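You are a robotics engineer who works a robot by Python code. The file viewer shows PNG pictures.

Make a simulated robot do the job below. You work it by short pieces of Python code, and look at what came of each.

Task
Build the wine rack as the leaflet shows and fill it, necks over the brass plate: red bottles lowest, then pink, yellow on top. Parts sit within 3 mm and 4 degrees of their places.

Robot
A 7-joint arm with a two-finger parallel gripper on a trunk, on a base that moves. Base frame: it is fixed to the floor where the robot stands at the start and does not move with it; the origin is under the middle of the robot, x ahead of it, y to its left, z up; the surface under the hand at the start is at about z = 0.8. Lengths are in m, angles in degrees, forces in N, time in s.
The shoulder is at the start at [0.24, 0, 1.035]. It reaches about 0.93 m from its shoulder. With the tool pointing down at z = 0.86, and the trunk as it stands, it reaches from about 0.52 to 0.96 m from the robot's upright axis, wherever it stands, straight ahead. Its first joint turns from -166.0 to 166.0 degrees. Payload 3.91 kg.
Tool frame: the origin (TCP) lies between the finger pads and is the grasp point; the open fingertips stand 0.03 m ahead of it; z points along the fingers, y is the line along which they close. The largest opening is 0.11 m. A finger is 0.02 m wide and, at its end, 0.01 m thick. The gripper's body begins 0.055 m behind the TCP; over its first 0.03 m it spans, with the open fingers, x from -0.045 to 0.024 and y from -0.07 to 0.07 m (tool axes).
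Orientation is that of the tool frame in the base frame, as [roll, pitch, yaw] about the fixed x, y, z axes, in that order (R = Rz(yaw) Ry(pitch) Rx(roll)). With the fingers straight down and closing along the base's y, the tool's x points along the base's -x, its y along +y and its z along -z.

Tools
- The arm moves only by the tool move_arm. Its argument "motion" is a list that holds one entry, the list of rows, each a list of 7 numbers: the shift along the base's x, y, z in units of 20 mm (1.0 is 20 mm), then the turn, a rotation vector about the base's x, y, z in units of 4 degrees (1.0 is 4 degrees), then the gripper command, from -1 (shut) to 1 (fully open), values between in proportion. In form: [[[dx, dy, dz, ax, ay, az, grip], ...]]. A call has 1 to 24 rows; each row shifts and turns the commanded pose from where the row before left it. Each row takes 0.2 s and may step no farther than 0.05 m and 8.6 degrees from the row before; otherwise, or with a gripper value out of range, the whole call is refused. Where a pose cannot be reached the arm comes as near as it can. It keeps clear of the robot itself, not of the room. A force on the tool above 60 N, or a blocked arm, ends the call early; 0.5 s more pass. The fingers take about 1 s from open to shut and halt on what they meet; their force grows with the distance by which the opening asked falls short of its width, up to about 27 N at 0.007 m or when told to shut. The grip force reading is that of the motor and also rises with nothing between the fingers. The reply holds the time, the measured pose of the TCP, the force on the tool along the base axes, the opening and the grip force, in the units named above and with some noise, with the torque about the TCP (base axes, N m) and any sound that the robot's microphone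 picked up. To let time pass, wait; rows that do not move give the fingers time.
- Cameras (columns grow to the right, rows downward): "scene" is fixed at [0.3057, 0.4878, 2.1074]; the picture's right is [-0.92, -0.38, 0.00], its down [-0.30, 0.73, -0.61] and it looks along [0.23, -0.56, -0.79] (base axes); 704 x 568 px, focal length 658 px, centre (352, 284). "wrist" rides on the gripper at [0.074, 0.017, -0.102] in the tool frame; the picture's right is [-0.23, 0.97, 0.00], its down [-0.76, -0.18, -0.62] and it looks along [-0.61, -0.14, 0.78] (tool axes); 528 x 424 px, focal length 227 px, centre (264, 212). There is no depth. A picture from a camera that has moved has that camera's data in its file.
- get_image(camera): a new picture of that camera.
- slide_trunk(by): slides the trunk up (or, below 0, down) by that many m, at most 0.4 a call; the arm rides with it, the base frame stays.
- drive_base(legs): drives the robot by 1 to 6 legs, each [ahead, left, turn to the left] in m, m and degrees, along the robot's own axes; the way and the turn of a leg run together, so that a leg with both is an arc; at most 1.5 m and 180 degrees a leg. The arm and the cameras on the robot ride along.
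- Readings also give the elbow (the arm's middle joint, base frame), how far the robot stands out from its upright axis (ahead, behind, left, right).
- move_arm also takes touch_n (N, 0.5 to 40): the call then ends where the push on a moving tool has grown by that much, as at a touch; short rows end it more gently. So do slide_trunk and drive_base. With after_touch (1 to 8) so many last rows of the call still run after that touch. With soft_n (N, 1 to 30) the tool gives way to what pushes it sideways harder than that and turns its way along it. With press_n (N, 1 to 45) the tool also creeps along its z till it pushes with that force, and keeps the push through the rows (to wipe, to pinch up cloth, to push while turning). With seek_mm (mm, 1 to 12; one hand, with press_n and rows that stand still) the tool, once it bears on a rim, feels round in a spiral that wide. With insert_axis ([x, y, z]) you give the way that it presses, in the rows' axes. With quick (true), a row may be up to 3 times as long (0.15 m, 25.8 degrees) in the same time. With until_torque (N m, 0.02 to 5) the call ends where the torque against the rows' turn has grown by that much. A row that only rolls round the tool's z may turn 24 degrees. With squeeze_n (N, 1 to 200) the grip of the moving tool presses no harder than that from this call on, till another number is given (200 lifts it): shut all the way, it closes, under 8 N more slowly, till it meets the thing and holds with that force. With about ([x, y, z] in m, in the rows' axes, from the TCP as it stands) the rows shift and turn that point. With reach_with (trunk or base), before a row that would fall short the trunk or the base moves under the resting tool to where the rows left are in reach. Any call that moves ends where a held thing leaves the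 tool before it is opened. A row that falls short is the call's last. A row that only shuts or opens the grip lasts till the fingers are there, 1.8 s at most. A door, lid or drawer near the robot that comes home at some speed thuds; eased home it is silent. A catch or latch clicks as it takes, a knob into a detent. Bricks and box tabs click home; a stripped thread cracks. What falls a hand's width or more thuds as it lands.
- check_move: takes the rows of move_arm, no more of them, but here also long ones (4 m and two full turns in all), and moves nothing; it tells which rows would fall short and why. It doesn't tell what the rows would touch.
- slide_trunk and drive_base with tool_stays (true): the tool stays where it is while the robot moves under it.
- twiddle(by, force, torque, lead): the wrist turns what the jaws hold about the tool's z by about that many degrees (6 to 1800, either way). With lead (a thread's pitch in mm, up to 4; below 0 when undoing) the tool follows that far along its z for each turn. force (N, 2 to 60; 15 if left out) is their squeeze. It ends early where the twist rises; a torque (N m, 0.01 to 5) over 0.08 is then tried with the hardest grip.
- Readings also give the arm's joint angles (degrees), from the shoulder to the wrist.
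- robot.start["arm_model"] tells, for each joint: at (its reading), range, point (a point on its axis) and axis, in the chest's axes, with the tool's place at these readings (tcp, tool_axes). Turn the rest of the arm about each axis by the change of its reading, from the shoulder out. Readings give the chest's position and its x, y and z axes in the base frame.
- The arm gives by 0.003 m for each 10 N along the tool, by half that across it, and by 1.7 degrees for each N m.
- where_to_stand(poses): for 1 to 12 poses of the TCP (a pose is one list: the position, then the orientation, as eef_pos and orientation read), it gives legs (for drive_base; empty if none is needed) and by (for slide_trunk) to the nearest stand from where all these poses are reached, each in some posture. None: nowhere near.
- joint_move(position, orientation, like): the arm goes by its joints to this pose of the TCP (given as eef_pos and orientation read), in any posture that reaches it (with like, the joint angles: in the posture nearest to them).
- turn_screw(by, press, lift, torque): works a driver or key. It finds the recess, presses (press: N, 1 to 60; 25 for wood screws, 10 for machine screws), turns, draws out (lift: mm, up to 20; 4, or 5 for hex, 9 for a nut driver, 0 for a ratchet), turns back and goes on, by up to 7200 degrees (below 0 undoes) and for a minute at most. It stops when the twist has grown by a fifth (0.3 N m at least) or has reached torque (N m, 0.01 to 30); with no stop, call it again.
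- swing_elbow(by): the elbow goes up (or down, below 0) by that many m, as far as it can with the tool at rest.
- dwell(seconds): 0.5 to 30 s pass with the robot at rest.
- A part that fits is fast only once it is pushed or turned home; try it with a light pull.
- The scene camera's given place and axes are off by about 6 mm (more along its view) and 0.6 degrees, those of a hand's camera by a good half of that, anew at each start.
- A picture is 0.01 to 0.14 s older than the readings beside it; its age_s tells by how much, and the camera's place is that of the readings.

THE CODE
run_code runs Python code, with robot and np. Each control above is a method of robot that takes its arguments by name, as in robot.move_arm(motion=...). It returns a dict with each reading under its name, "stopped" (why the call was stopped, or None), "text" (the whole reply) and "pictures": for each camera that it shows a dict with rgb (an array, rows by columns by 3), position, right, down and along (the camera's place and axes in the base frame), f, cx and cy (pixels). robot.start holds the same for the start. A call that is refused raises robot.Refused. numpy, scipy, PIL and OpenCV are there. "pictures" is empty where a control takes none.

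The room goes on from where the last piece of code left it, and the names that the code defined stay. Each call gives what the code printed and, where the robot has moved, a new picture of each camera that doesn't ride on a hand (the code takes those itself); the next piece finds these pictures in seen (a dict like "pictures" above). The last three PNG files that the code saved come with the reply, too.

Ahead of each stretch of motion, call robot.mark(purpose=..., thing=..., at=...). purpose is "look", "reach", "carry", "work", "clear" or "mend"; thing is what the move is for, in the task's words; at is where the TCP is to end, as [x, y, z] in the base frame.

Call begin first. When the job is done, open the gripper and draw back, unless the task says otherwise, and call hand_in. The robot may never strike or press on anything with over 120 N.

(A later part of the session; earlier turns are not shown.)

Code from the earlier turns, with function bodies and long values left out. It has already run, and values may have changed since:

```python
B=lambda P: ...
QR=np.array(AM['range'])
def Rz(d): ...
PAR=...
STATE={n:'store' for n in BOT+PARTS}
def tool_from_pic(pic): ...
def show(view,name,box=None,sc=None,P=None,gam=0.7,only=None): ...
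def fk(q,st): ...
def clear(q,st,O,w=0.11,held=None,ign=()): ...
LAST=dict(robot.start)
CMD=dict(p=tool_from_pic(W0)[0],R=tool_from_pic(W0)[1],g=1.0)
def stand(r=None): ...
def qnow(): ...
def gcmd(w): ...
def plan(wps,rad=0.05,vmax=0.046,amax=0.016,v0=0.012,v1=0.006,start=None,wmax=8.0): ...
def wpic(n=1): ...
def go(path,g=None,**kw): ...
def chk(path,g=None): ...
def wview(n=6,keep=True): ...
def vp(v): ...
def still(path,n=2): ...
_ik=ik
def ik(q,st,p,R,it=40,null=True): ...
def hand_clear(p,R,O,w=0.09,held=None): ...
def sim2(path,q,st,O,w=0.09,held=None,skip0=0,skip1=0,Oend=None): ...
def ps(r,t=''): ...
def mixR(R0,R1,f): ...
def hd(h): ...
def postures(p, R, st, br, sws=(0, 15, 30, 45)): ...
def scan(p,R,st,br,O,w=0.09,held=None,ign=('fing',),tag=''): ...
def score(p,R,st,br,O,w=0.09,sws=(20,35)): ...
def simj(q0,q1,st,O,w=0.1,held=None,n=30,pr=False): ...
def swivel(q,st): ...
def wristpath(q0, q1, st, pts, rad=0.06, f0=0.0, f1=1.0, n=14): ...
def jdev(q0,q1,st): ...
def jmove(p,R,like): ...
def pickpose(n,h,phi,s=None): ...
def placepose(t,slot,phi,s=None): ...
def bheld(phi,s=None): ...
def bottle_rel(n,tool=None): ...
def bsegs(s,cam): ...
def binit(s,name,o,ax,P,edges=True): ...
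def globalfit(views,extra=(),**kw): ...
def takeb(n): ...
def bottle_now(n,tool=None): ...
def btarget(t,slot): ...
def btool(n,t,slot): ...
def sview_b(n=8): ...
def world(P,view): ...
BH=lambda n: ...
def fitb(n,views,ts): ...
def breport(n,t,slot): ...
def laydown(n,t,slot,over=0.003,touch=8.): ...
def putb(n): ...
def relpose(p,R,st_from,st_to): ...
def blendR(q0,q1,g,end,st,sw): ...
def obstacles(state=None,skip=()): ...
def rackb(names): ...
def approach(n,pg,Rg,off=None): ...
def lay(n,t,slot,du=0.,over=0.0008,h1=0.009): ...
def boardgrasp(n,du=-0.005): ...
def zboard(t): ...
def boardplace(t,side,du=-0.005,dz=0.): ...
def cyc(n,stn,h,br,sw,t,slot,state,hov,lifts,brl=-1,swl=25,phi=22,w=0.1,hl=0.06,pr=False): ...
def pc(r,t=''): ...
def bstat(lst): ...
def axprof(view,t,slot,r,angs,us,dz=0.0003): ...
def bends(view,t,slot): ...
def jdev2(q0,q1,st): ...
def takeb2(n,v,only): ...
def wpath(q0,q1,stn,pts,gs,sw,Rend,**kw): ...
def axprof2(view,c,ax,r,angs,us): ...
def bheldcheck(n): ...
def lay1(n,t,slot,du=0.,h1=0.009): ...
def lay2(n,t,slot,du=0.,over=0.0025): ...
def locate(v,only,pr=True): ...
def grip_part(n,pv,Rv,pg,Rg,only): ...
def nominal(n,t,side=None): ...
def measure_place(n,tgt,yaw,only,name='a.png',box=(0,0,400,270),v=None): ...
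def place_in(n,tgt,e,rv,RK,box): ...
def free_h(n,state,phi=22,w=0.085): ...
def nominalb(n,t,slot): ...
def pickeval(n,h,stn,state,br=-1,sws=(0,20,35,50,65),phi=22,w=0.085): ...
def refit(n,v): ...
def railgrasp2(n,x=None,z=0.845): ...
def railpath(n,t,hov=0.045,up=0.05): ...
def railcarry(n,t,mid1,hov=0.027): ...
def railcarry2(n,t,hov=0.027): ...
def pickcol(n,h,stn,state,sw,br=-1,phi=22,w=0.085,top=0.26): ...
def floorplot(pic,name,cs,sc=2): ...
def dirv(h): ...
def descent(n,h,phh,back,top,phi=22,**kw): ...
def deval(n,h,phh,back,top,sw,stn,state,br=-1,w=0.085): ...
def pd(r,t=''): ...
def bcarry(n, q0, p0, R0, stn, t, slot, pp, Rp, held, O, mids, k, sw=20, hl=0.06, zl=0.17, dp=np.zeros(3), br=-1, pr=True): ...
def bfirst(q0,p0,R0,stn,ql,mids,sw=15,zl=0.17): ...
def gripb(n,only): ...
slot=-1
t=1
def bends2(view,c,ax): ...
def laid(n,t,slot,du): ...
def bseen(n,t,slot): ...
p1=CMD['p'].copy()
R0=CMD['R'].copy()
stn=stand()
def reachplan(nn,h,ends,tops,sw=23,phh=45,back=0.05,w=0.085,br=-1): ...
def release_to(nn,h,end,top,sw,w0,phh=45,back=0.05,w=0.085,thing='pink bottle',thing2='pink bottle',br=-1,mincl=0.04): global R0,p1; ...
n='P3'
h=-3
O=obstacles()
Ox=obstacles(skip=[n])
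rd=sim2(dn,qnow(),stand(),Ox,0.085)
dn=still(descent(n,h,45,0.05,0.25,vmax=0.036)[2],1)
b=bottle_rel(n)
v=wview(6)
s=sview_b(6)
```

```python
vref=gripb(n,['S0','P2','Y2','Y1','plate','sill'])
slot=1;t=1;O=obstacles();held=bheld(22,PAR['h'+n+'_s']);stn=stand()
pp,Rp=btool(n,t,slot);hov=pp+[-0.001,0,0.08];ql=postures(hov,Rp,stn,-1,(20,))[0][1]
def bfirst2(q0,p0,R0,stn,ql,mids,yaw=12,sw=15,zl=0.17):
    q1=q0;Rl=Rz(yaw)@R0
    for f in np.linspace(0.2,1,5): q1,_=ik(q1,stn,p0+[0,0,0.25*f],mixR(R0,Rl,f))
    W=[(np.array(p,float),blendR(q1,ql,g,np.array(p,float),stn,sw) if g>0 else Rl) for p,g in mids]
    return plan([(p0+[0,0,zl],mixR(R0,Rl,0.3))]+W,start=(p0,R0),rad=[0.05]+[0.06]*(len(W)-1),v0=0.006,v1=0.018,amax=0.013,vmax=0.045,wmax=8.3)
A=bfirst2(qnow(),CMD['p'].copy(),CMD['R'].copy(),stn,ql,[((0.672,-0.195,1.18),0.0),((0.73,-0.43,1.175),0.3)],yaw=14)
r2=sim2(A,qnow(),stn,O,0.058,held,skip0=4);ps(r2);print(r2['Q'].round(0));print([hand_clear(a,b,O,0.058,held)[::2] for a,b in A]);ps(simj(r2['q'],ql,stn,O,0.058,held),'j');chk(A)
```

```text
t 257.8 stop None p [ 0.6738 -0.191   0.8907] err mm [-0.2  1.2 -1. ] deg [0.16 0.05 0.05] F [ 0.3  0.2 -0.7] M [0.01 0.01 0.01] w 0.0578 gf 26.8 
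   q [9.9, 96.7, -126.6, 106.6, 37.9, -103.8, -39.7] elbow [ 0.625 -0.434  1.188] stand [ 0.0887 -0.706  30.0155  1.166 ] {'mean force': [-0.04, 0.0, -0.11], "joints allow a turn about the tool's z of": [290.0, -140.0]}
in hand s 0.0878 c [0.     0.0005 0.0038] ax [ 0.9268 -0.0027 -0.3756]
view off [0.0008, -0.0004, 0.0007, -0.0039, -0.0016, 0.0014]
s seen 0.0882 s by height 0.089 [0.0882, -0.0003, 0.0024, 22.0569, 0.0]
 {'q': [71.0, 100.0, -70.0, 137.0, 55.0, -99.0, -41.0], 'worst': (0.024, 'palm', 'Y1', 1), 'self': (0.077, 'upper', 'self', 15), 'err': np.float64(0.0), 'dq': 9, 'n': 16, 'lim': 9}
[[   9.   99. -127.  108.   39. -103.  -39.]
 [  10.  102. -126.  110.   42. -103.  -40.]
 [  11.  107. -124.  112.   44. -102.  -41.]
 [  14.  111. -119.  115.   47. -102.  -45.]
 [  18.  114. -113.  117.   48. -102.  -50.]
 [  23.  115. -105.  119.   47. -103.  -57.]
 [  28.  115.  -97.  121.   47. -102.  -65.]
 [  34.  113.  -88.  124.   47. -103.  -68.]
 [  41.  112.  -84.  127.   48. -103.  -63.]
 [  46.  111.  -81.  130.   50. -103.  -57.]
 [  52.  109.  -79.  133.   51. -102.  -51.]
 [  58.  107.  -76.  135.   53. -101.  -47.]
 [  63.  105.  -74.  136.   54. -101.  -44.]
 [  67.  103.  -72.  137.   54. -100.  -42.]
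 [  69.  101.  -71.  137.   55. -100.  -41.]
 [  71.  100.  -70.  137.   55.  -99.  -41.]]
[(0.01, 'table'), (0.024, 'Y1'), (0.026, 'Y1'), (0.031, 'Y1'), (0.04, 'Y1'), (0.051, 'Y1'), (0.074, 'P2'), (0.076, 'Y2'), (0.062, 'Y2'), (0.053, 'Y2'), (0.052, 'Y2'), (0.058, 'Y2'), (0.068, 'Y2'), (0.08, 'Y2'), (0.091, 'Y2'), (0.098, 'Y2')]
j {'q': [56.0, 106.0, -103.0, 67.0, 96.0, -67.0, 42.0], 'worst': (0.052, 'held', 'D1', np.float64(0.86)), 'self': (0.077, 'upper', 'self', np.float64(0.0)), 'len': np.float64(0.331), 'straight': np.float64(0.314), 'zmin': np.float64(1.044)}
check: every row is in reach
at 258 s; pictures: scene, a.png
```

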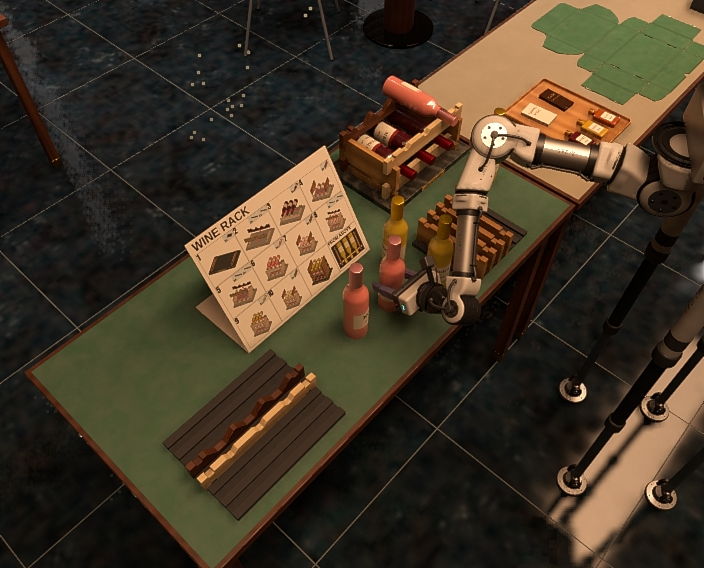

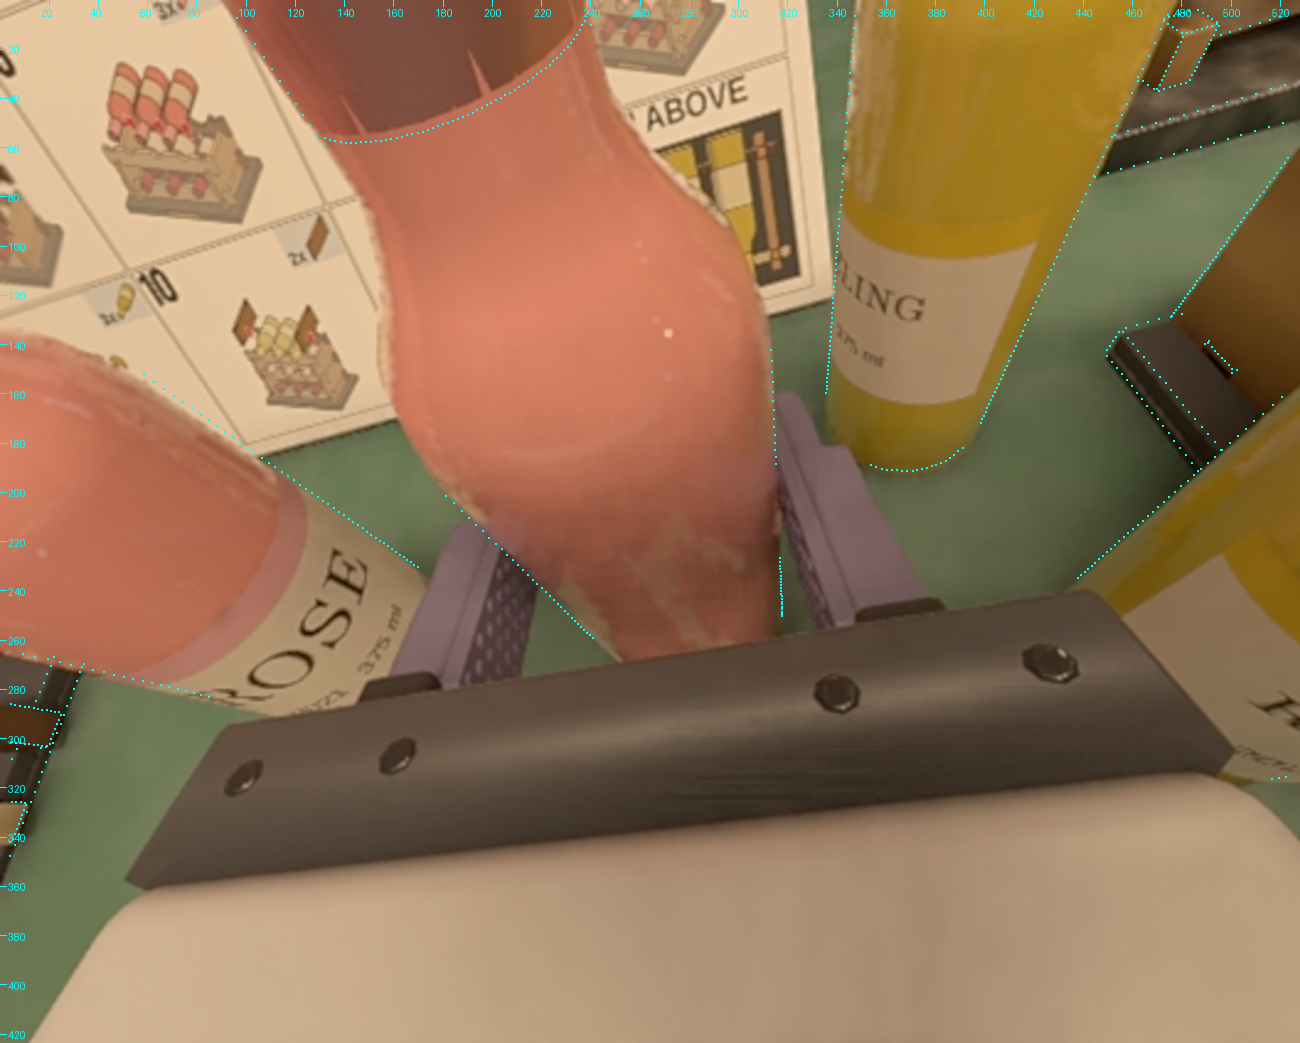

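```python
def lay1(n,t,slot,du=0.,h1=0.008):
    pp,Rp=btool(n,t,slot);pp=pp+[du,0,0.0005]
    p,R=tool_from_pic(wpic());dp=(CMD['p']-p)*[0.4,0.4,1];dR=CMD['R']@R.T
    go(still(plan([(pp+dp+[0,0,h1],dR@Rp)],vmax=0.025,v1=0.003),2));return breport(n,t,slot)
def lay3(e,over=0.002,gain=0.6):
    z0=e[2];p0=CMD['p'].copy()
    path=[(p0+[-e[0]*gain*min(1,(i+1)/2),-e[1]*gain*min(1,(i+1)/2),z-z0],CMD['R']) for i,z in enumerate(np.linspace(z0,-over,5)[1:])]
    return go(still(path,1))
RK=['sill','plate','D0','L0','S5','S4','R1','R2','R3','D1','L1']
robot.mark(purpose='carry',thing='pink bottle',at=B(pp).tolist())
r=go(A);assert r['stopped'] is None
rj=simj(qnow(),ql,stand(),O,0.058,held);ps(rj,'j');assert rj['worst'][0]>0.035
r=jmove(hov,Rp,ql);breport(n,t,slot)
r4=sim2(plan([(pp,Rp)]),qnow(),stand(),O,0.066,held,skip1=9);ps(r4);assert r4['worst'][0]>0.012
v=wview(6);show(v,'a.png',gam=0.7)
```

```text
t 261.5 stop None p [ 0.7308 -0.4286  1.1758] err mm [0.8 1.4 0.8] deg [ 0.01 -0.15  0.03] F [-2.  -0.7 -6.5] M [-0.02 -0.01 -0.02] w 0.0578 gf 26.7 
   q [71.6, 101.5, -70.9, 137.2, 55.5, -98.2, -40.0] elbow [ 0.579 -0.792  1.251] stand [ 0.0879 -0.7064 30.0155  1.1678] {"joints allow a turn about the tool's z of": [220.0, -60.0]}
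j {'q': [56.0, 106.0, -103.0, 67.0, 96.0, -67.0, 42.0], 'worst': (0.055, 'held', 'D1', np.float64(0.86)), 'self': (0.075, 'upper', 'self', np.float64(0.0)), 'len': np.float64(0.327), 'straight': np.float64(0.312), 'zmin': np.float64(1.046)}
t 265.2 stop None p [ 1.0038 -0.5098  1.0445] err mm [-0.7  1.4 -0.8] deg [-0.06 -0.06  0.19] F [ 0.4  0.4 -5.8] M [0.01 0.04 0.01] w 0.0578 gf 26.9 
   q [56.6, 103.0, -98.6, 67.0, 90.7, -70.4, 42.1] elbow [ 0.624 -0.713  1.243] stand [ 0.0891 -0.7052 30.0155  1.1664] {}
P3 off mm [-1.6  1.3 79.2] yaw 0.19 neck up -0.06
 {'q': [56.0, 97.0, -103.0, 68.0, 86.0, -65.0, 45.0], 'worst': (0.063, 'cam', 'L1', 4), 'self': (0.098, 'upper', 'self', 0), 'err': np.float64(0.0), 'dq': 2, 'n': 5, 'lim': 22}
at 265 s; pictures: scene, a.png
```

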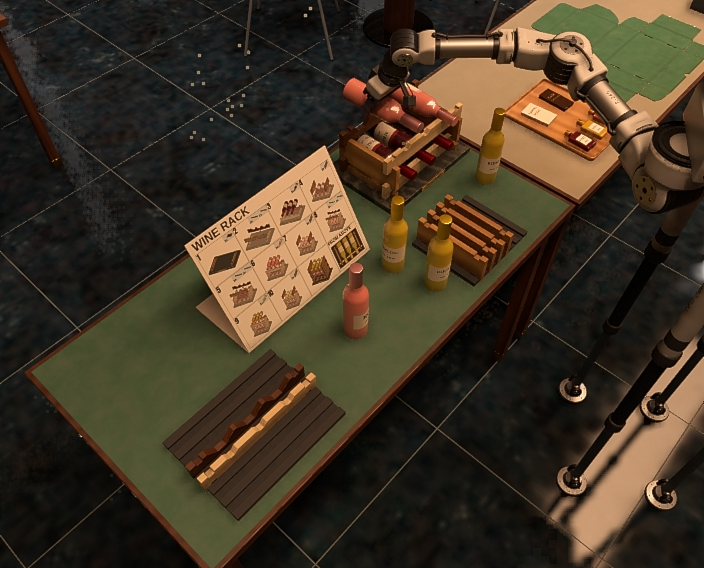

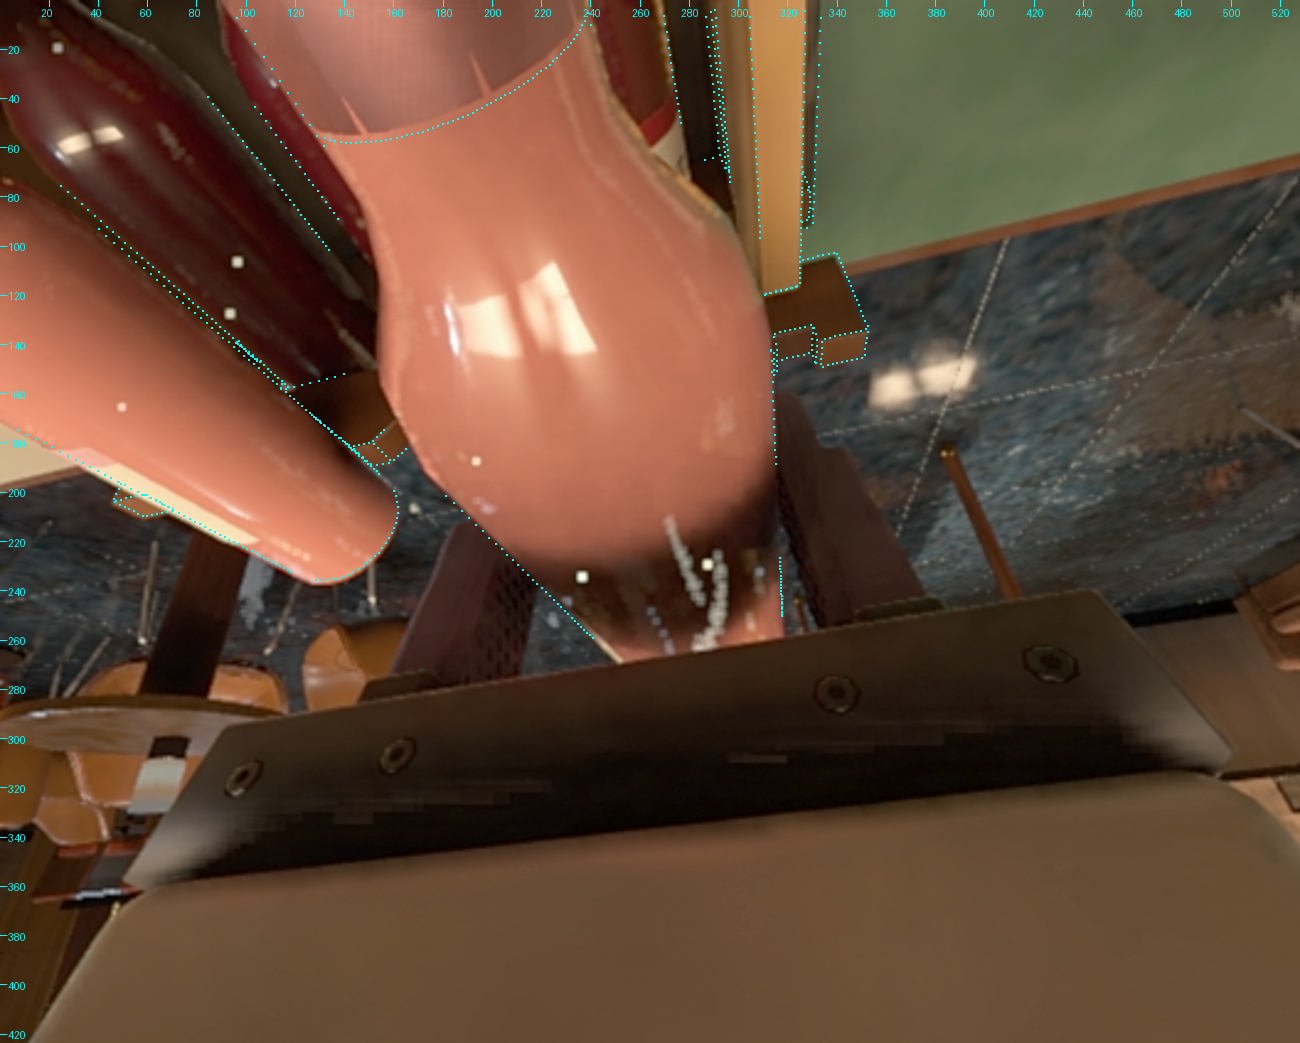

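```python
e=lay1(n,t,slot,du=0.0);e,b=bseen(n,t,slot)
e[0]=0.5*(e[0]+(b[2]-0.9)*1e-3)
r=lay3(e);e,b=bseen(n,t,slot)
```

```text
t 266.7 stop None p [ 1.0057 -0.5104  0.974 ] err mm [-0.   1.3 -0.6] deg [-0.09 -0.07 -0.16] F [-0.2  0.  -7.6] M [ 0.   -0.01  0.02] w 0.0578 gf 27.2 
   q [56.2, 98.3, -102.5, 67.5, 87.1, -65.3, 44.6] elbow [ 0.631 -0.712  1.208] stand [ 0.0871 -0.706  30.0155  1.1648] {'mean force': [0.15, 0.46, -6.97], "joints allow a turn about the tool's z of": [130.0, -210.0]}
P3 off mm [0.2 0.9 8.7] yaw -0.35 neck up -0.01
hand cam [-0.   0.3  8.9] scene [-118.3  116.9   -0.7]
t 267.8 stop None p [ 1.0064 -0.5124  0.967 ] err mm [ 0.5 -0.5  3.2] deg [-0.13 -0.05 -0.08] F [ 2.1  0.1 -1.3] M [0.   0.08 0.01] w 0.0578 gf 27.6 
   q [56.2, 97.6, -102.7, 67.5, 86.4, -64.8, 44.7] elbow [ 0.631 -0.712  1.204] stand [ 0.0868 -0.7061 30.0098  1.1649] {"joints allow a turn about the tool's z of": [130.0, -210.0]}
hand cam [-0.  -0.6  1. ] scene [-117.1  116.7   -0.2]
at 268 s; pictures: scene
```

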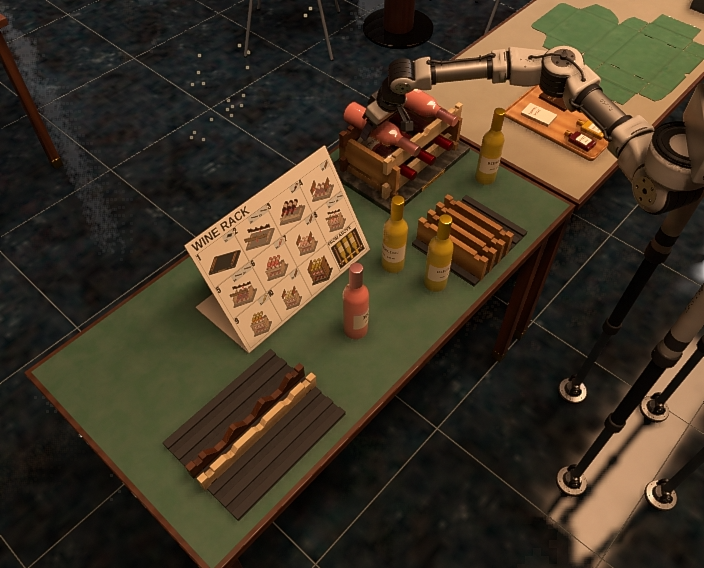

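```python
laid(n,t,slot,0.);O=obstacles();p1=CMD['p'].copy();R0=CMD['R'].copy();stn=stand()
def ik(q,st,p,R,it=40,null=True):
    q,e=_ik(q,st,p,R,it)
    if null:
        for k in range(2):
            m=np.array([15,15,15,15,15,7,15]);ex=np.maximum(q-(QR[:,1]-m),0)+np.minimum(q-(QR[:,0]+m),0)
            if abs(ex).max()<0.2: break
            p1,R1,pts,axs=fk(q,st);J=np.r_[np.cross(axs,p1-pts).T,0.3*axs.T];nv=np.linalg.svd(J)[2][-1]
            q,e=_ik(np.clip(q-np.clip(0.6*(nv@ex),-4,4)*nv,QR[:,0],QR[:,1]),st,p,R,it)
    return q,e
for hh in(5,-3,-10): pd(deval('P2',hh,45,0.05,0.24,21,stn,STATE),hh)
reachplan('P2',-3,[(-0.06,0.0,0.17),(-0.1,0.0,0.19)],[0.24],sw=22)
```

```text
5 {'qh': [10, 113, -95, 95, 70, -97, -73], 'qg': [0, 94, -125, 88, 35, -93, -51], 'swg': 29, 'lim': 11, 'arm': (0.044, 'fore', 'Y1'), 'all': (0.044, 'fore', 'Y1', 8), 'own': (0.014, 'fing', 'P2'), 'self': 0.122}
-3 {'qh': [6, 113, -97, 89, 72, -102, -69], 'qg': [-4, 93, -125, 82, 42, -97, -49], 'swg': 30, 'lim': 11, 'arm': (0.056, 'fore', 'Y1'), 'all': (0.056, 'fore', 'Y1', 8), 'own': (0.014, 'fing', 'P2'), 'self': 0.123}
-10 {'qh': [2, 112, -99, 83, 73, -106, -66], 'qg': [-7, 92, -125, 76, 47, -100, -48], 'swg': 30, 'lim': 9, 'arm': (0.06, 'flange', 'P2'), 'all': (0.063, 'fore', 'Y1', 8), 'own': (0.014, 'fing', 'P2'), 'self': 0.124}
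(-0.06, 0.0, 0.17) 0.24 lift lim 13 0.076 j (0.055, 'fing', 'Y2', np.float64(0.55)) 0.076 0.554 0.059
      {'qh': [5, 113, -98, 89, 72, -101, -69], 'qg': [-4, 93, -125, 82, 42, -97, -49], 'swg': 30, 'lim': 11, 'arm': (0.057, 'fore', 'Y1'), 'all': (0.057, 'fore', 'Y1', 8), 'own': (0.014, 'fing', 'P2'), 'self': 0.123}
(-0.1, 0.0, 0.19) 0.24 lift lim 12 0.067 j (0.054, 'fing', 'Y2', np.float64(0.52)) 0.067 0.532 0.057
      {'qh': [5, 113, -98, 89, 72, -101, -69], 'qg': [-4, 93, -125, 82, 42, -97, -49], 'swg': 30, 'lim': 11, 'arm': (0.057, 'fore', 'Y1'), 'all': (0.057, 'fore', 'Y1', 8), 'own': (0.014, 'fing', 'P2'), 'self': 0.123}
at 268 s; pictures: none, as the robot has not moved
```

```python
v,s,dn=release_to('P2',-3,np.array((-0.06,0.0,0.17)),0.24,22,0.072)
print('scene',bends2(s,btarget(t,slot)+[0,0,0.0003],Rz(PAR['K_a'])@[1,0,0])-0.9);show(v,'a.png',gam=0.7)
n='P2';h=-3;O=obstacles();Ox=obstacles(skip=[n]);dn=still(dn,1)
v=wview(8);pv,Rv=locate(v,['P2','Y1','Y2','D2','L2','S0','S1'])
rd=sim2(dn,qnow(),stand(),Ox,0.085);ps(rd,'down');assert rd['worst'][0]>0.04 and np.abs([PAR[k] for k in vp(v)[:3]]).max()<0.004
r=go(dn);b=bottle_rel(n);print((b*1e3).round(1))
v=wview(6);show(v,'b.png',gam=0.7)
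```

```text
t 269.9 stop None p [ 1.0066 -0.5124  0.967 ] err mm [ 0.7 -0.6  3.2] deg [-0.15 -0.05 -0.07] F [0.1 0.  0. ] M [-0.    0.01  0.02] w 0.0718 gf 0.1 
   q [56.1, 97.5, -102.6, 67.3, 86.4, -64.9, 44.6] elbow [ 0.632 -0.713  1.206] stand [ 0.0876 -0.7054 30.0155  1.1652] {'mean force': [-0.4, 0.1, -1.26], "joints allow a turn about the tool's z of": [130.0, -210.0]}
t 271.6 stop None p [ 0.9445 -0.5115  1.1352] err mm [-1.4  0.4  1.4] deg [-0.19 -0.31 -0.09] F [-1.3 -0.2 -0.5] M [-0.03  0.01  0.01] w 0.085 gf 0.0 
   q [64.2, 110.1, -89.7, 79.6, 93.4, -78.6, 47.7] elbow [ 0.595 -0.747  1.29 ] stand [ 0.0875 -0.7054 30.0155  1.1651] {"joints allow a turn about the tool's z of": [120.0, -220.0]}
j {'q': [6.0, 113.0, -98.0, 89.0, 72.0, -101.0, -68.0], 'worst': (0.056, 'fing', 'Y2', np.float64(0.55)), 'self': (0.076, 'upper', 'self', np.float64(0.0)), 'len': np.float64(0.553), 'straight': np.float64(0.536), 'zmin': np.float64(1.122)}
t 274.5 stop None p [ 0.6337 -0.0753  1.1306] err mm [ 0.   0.2 -0.3] deg [ 0.21 -0.12  0.23] F [ 0.9  0.5 -1.2] M [-0.01  0.01 -0.02] w 0.085 gf 0.0 
   q [5.8, 112.4, -96.7, 89.1, 71.1, -102.0, -68.8] elbow [ 0.584 -0.415  1.299] stand [ 0.0877 -0.7055 30.0155  1.1656] {}
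scene [-116.7  117.1    0.2]
view off [0.5, 0.22, 0.64, -0.02, -0.0, 0.09]
down {'q': [-4.0, 93.0, -125.0, 82.0, 42.0, -97.0, -49.0], 'worst': (0.055, 'fore', 'Y1', 8), 'self': (0.124, 'upper', 'self', 0), 'err': np.float64(0.0), 'dq': 6, 'n': 10, 'lim': 12}
t 276.7 stop None p [ 0.6824 -0.0785  0.8894] err mm [-1.2 -0.3 -1.5] deg [ 0.06 -0.01 -0.17] F [-0.   0.6  0. ] M [-0.02 -0.01  0.03] w 0.085 gf 0.0 
   q [-3.9, 92.5, -124.6, 82.3, 41.2, -97.6, -48.8] elbow [ 0.58  -0.359  1.162] stand [ 0.0876 -0.7059 30.0155  1.1679] {"joints allow a turn about the tool's z of": [280.0, -130.0]}
[ 1.9 -0.4  4.5]
at 277 s; pictures: scene, a.png, b.png
```

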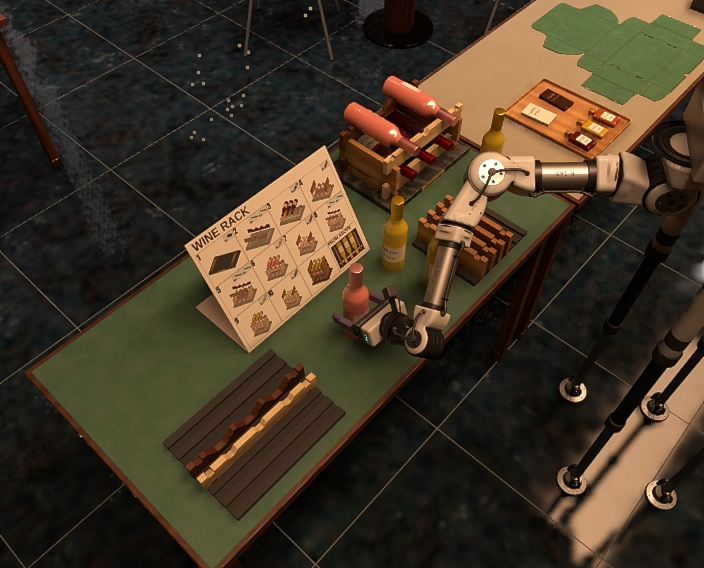

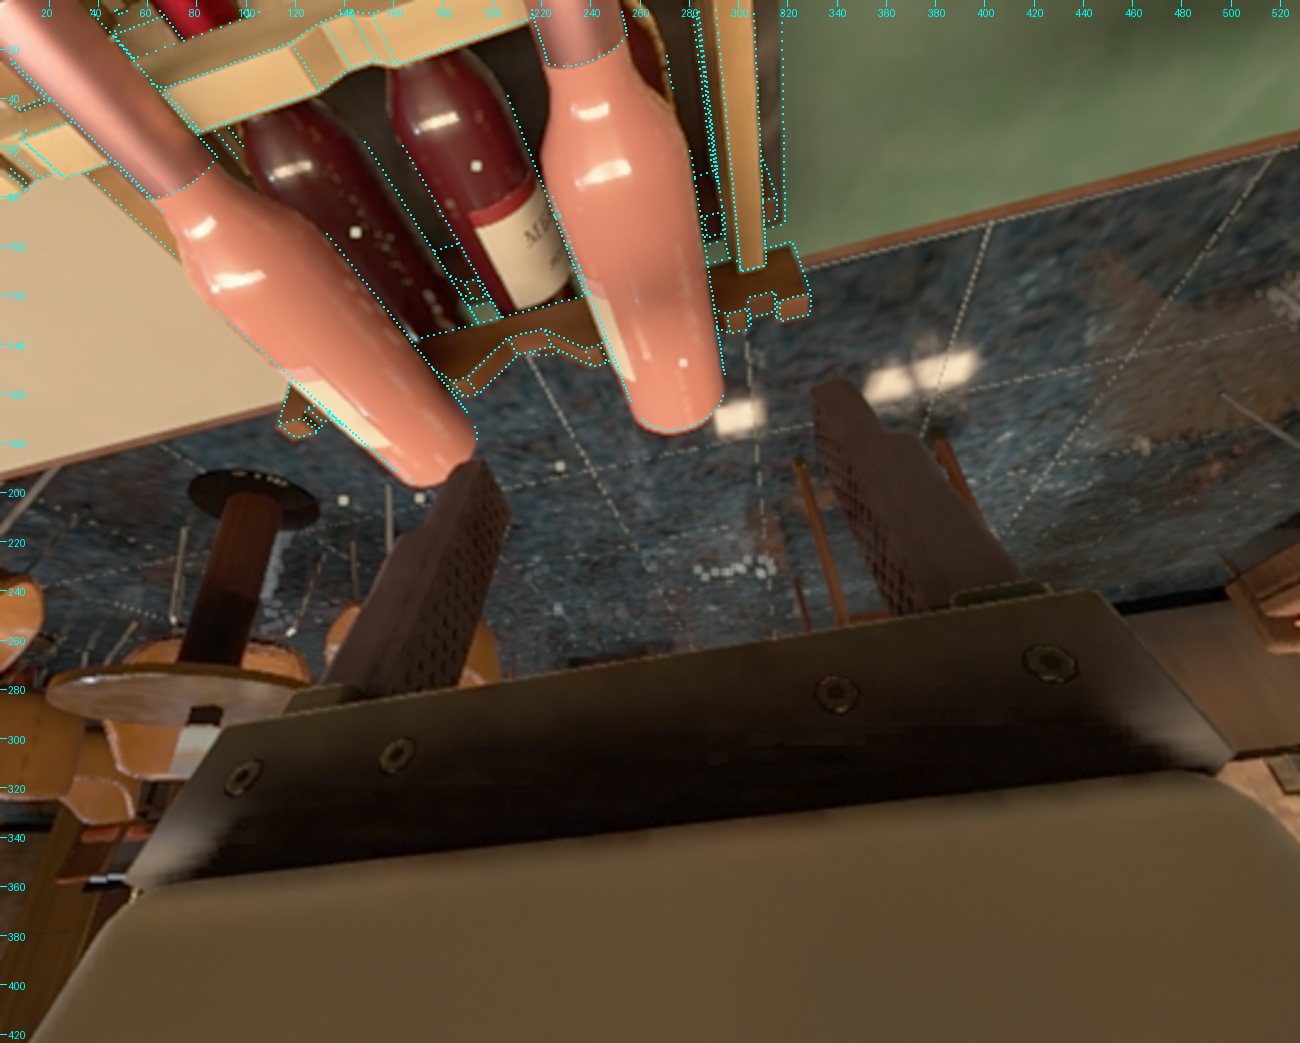

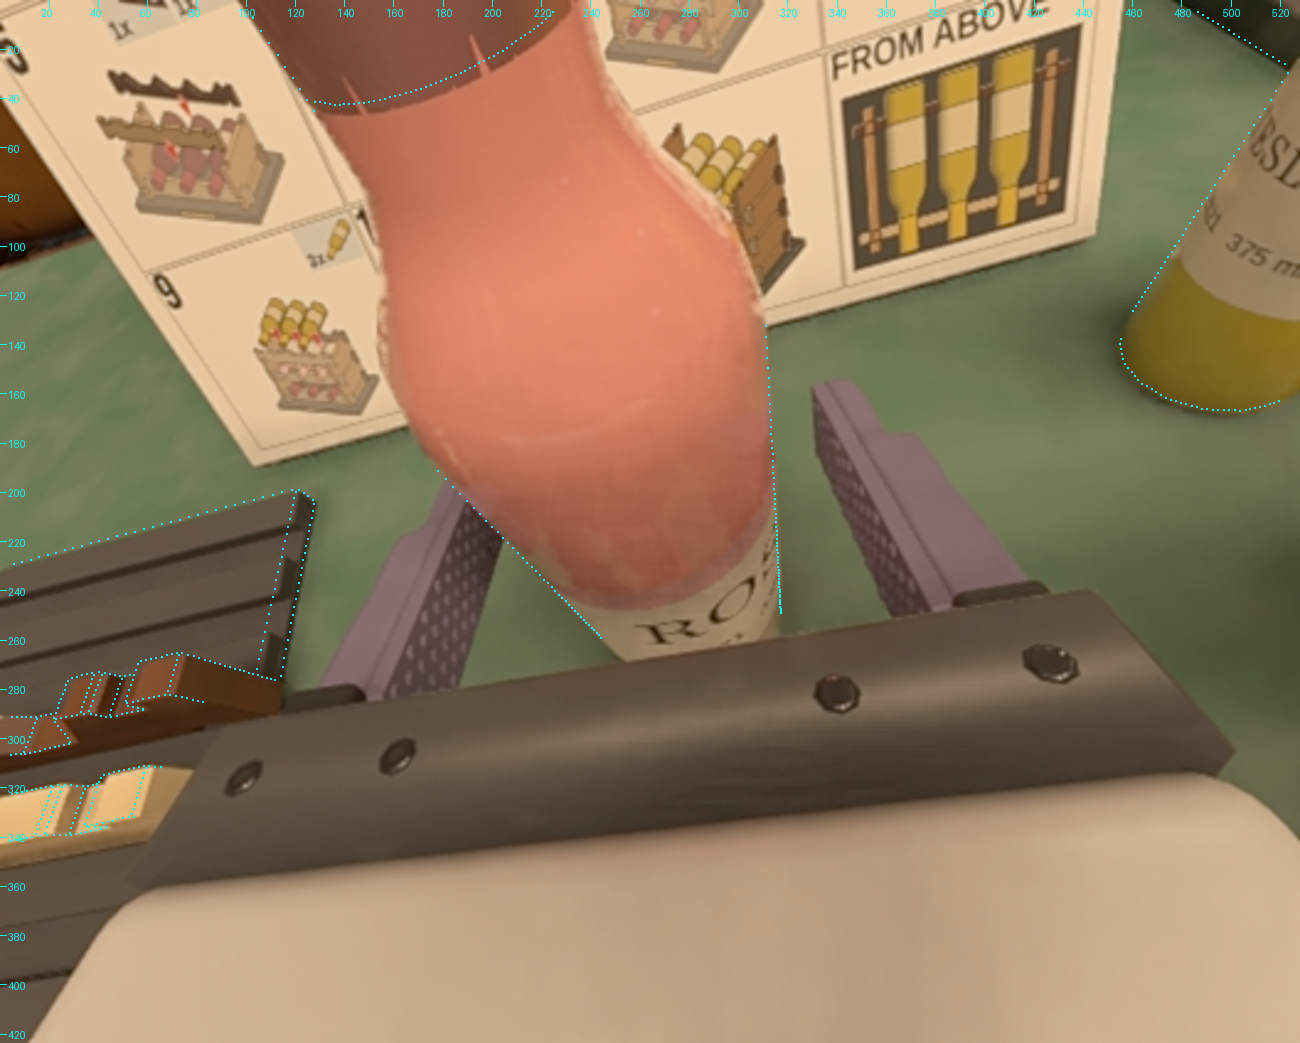

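```python
vref=gripb(n,['D2','L2','Y2'])
slot=0;t=1;O=obstacles();held=bheld(22,PAR['h'+n+'_s']);stn=stand()
pp,Rp=btool(n,t,slot)
for hl in(0.09,0.11,0.125):
    hov=pp+[-0.001,0,hl];ql=postures(hov,Rp,stn,-1,(20,))[0][1]
    A=bfirst2(qnow(),CMD['p'].copy(),CMD['R'].copy(),stn,ql,[((0.685,-0.11,1.17),0.0),((0.73,-0.43,1.18),0.36)],yaw=14,zl=0.15)
    r2=sim2(A,qnow(),stn,O,0.058,held,skip0=4);ps(r2,hl);ps(simj(r2['q'],ql,stn,O,0.058,held),'   j')
```

```text
t 278.1 stop None p [ 0.6843 -0.0791  0.8916] err mm [-0.4 -1.2 -0.6] deg [ 0.07  0.04 -0.1 ] F [-1.1 -0.2  0.4] M [ 0.01  0.01 -0.01] w 0.0576 gf 27.3 
   q [-3.8, 92.6, -124.5, 82.1, 41.2, -97.3, -49.1] elbow [ 0.58  -0.361  1.162] stand [ 0.0876 -0.706  30.0155  1.1679] {'mean force': [-0.07, -0.43, 0.04], "joints allow a turn about the tool's z of": [280.0, -130.0]}
in hand s 0.0889 c [ 0.     -0.0009  0.0033] ax [ 0.9269 -0.0012 -0.3752]
view off [0.0008, 0.0014, 0.0008, 0.0531, -0.0108, -0.0076]
s seen 0.0893 s by height 0.0901 [0.0893, -0.0002, 0.0022, 22.0317, 0.0]
0.09 {'q': [71.0, 94.0, -65.0, 136.0, 58.0, -100.0, -41.0], 'worst': (0.049, 'held', 'Y2', 11), 'self': (0.086, 'upper', 'self', 16), 'err': np.float64(0.0), 'dq': 8, 'n': 17, 'lim': 9}
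   j {'q': [64.0, 107.0, -103.0, 68.0, 98.0, -66.0, 35.0], 'worst': (0.02, 'held', 'P3', np.float64(0.83)), 'self': (0.082, 'upper', 'self', np.float64(1.0)), 'len': np.float64(0.369), 'straight': np.float64(0.341), 'zmin': np.float64(1.05)}
0.11 {'q': [70.0, 94.0, -65.0, 135.0, 58.0, -101.0, -41.0], 'worst': (0.049, 'held', 'Y2', 11), 'self': (0.086, 'upper', 'self', 16), 'err': np.float64(0.0), 'dq': 8, 'n': 17, 'lim': 9}
   j {'q': [64.0, 108.0, -102.0, 67.0, 99.0, -68.0, 34.0], 'worst': (0.035, 'held', 'P3', np.float64(0.83)), 'self': (0.081, 'upper', 'self', np.float64(0.86)), 'len': np.float64(0.362), 'straight': np.float64(0.334), 'zmin': np.float64(1.066)}
0.125 {'q': [70.0, 94.0, -65.0, 135.0, 58.0, -101.0, -41.0], 'worst': (0.049, 'held', 'Y2', 11), 'self': (0.086, 'upper', 'self', 16), 'err': np.float64(0.0), 'dq': 8, 'n': 17, 'lim': 9}
   j {'q': [64.0, 109.0, -101.0, 67.0, 100.0, -69.0, 33.0], 'worst': (0.046, 'held', 'P3', np.float64(0.83)), 'self': (0.079, 'upper', 'self', np.float64(1.0)), 'len': np.float64(0.358), 'straight': np.float64(0.33), 'zmin': np.float64(1.077)}
at 278 s; pictures: scene, a.png
```

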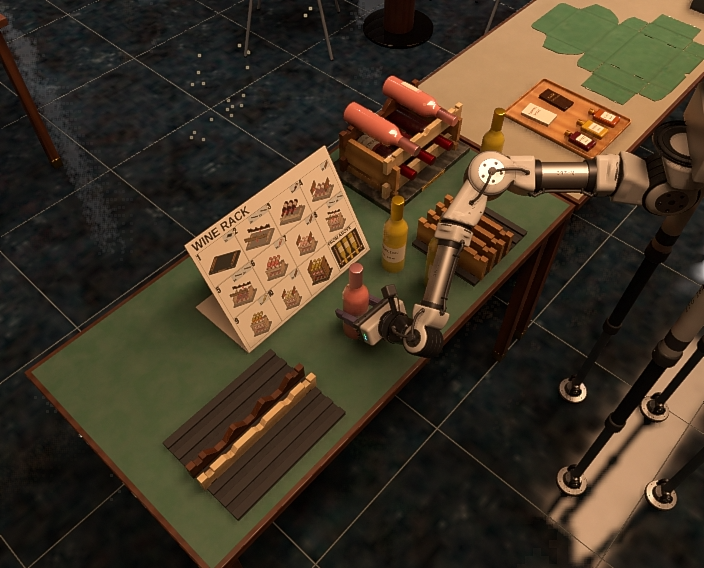

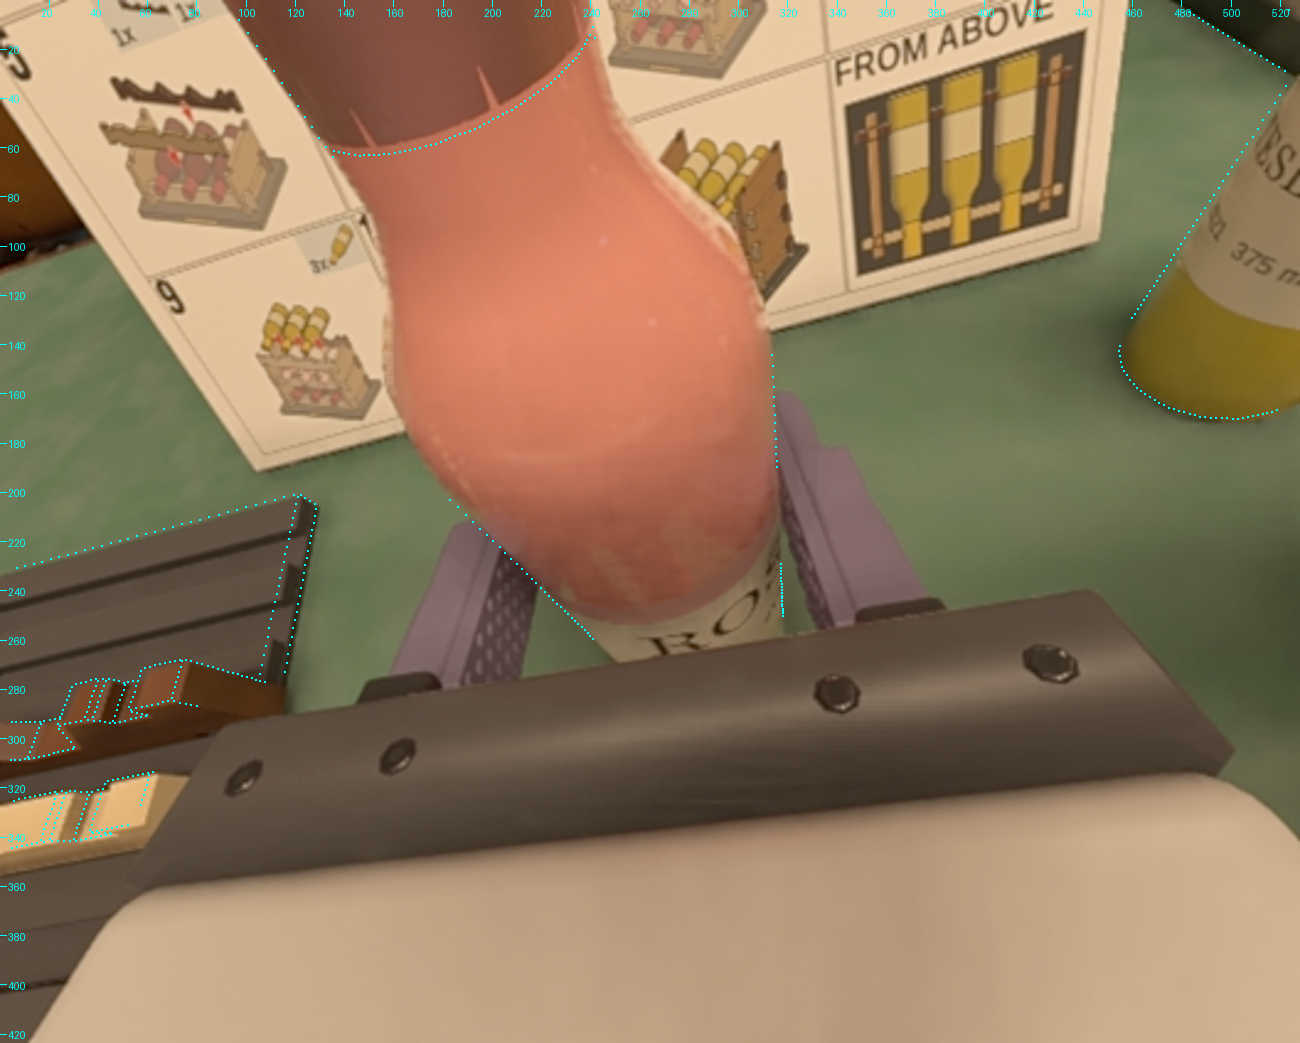

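```python
RK=['sill','plate','D0','L0','S5','S4','R1','R2','R3','D1','L1','P1','P3']
robot.mark(purpose='carry',thing='pink bottle',at=B(pp).tolist())
r=go(A);assert r['stopped'] is None
rj=simj(qnow(),ql,stand(),O,0.058,held);ps(rj,'j');assert rj['worst'][0]>0.035
r=jmove(hov,Rp,ql);breport(n,t,slot)
r4=sim2(plan([(pp,Rp)]),qnow(),stand(),O,0.066,held,skip1=9);ps(r4);assert r4['worst'][0]>0.012
v=wview(6);pv,Rv=locate(v,RK);show(v,'a.png',gam=0.7)
```

```text
t 281.9 stop None p [ 0.7283 -0.4309  1.1788] err mm [-1.7 -0.9 -1.2] deg [ 0.18 -0.06 -0.04] F [ 0.  -0.3 -6.7] M [0.03 0.04 0.02] w 0.0576 gf 26.5 
   q [72.8, 99.2, -67.0, 135.5, 61.1, -96.6, -38.9] elbow [ 0.575 -0.799  1.236] stand [ 0.0882 -0.7055 30.0155  1.1651] {"joints allow a turn about the tool's z of": [220.0, -80.0]}
j {'q': [64.0, 109.0, -101.0, 67.0, 100.0, -69.0, 33.0], 'worst': (0.05, 'held', 'P3', np.float64(0.83)), 'self': (0.076, 'upper', 'self', np.float64(0.0)), 'len': np.float64(0.35), 'straight': np.float64(0.329), 'zmin': np.float64(1.08)}
t 285.3 stop None p [ 1.0023 -0.589   1.0903] err mm [-0.7  2.3  0.1] deg [-0.03 -0.08  0.03] F [ 0.7 -0.1 -7.6] M [-0.01  0.02  0.02] w 0.0576 gf 27.0 
   q [64.2, 106.9, -96.4, 66.5, 96.0, -72.3, 33.5] elbow [ 0.602 -0.752  1.262] stand [ 0.0879 -0.7066 30.0155  1.1629] {}
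P2 off mm [ -1.7   2.3 125.1] yaw 0.03 neck up -0.08
 {'q': [64.0, 98.0, -103.0, 70.0, 89.0, -63.0, 38.0], 'worst': (0.016, 'palm', 'P3', 5), 'self': (0.083, 'upper', 'self', 0), 'err': np.float64(0.0), 'dq': 3, 'n': 6, 'lim': 18}
view off [-0.47, -0.48, -0.49, -0.07, 0.04, 0.03]
at 285 s; pictures: scene, a.png
```

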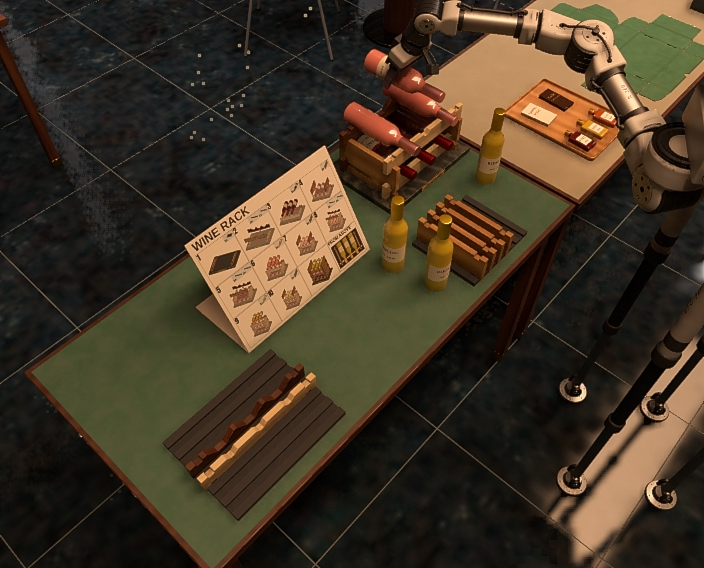

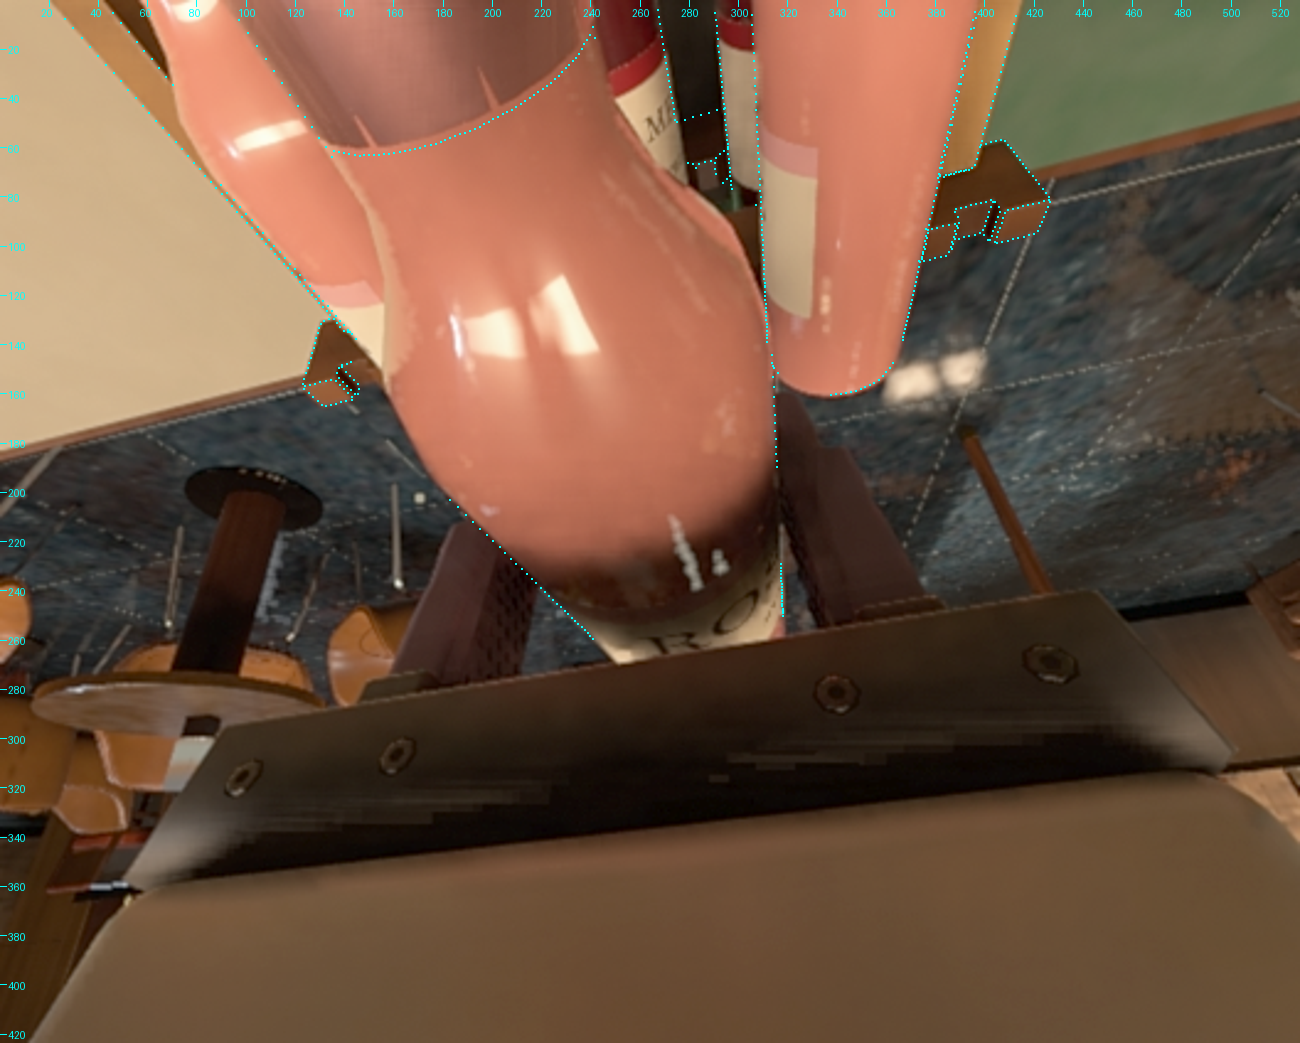

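```python
import inspect
print(n,t,slot,LAST['gripper_width'],CMD['p'])
e=lay1(n,t,slot,du=0.); print(LAST['stopped'],LAST['gripper_width'])
e,b=bseen(n,t,slot)
```

```text
P2 1 0 0.0576 [ 1.0031 -0.5913  1.0901]
t 287.2 stop None p [ 1.0063 -0.5924  0.972 ] err mm [ 2.  -0.2 -1.5] deg [-0.09 -0.11  0.05] F [ 0.1 -0.9 -6.7] M [-0.    0.01 -0.02] w 0.0576 gf 27.0 
   q [64.3, 97.9, -101.8, 69.1, 88.3, -63.8, 37.4] elbow [ 0.612 -0.758  1.206] stand [ 0.0875 -0.7062 30.0155  1.1659] {'mean force': [0.04, 0.49, -6.76], "joints allow a turn about the tool's z of": [130.0, -210.0]}
P2 off mm [ 2.3 -1.1  6.8] yaw 0.02 neck up -0.03
None 0.0576
hand cam [1.4 0.4 6.8] scene [-116.7  118.1    0.7]
at 287 s; pictures: scene
```

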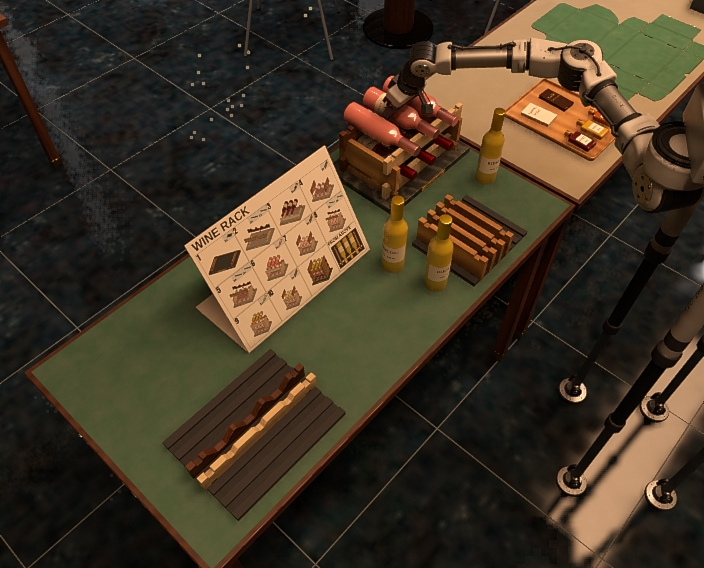

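```python
e[0]=0.5*(e[0]+(b[2]-0.9)*1e-3); r=lay3(e); e,b=bseen(n,t,slot)
```

```text
t 288.3 stop None p [ 1.0042 -0.5921  0.9665] err mm [0.5 0.4 1.9] deg [-0.14 -0.07 -0.19] F [ 1.1 -0.8 -1.8] M [ 0.    0.08 -0.11] w 0.0576 gf 27.2 
   q [64.4, 97.8, -102.7, 69.5, 88.4, -63.0, 38.0] elbow [ 0.61  -0.761  1.209] stand [ 0.0872 -0.7063 30.0098  1.1663] {"joints allow a turn about the tool's z of": [130.0, -210.0]}
hand cam [-0.4  0.1  0.8] scene [-118.3  115.9   -1.2]
at 288 s; pictures: scene
```

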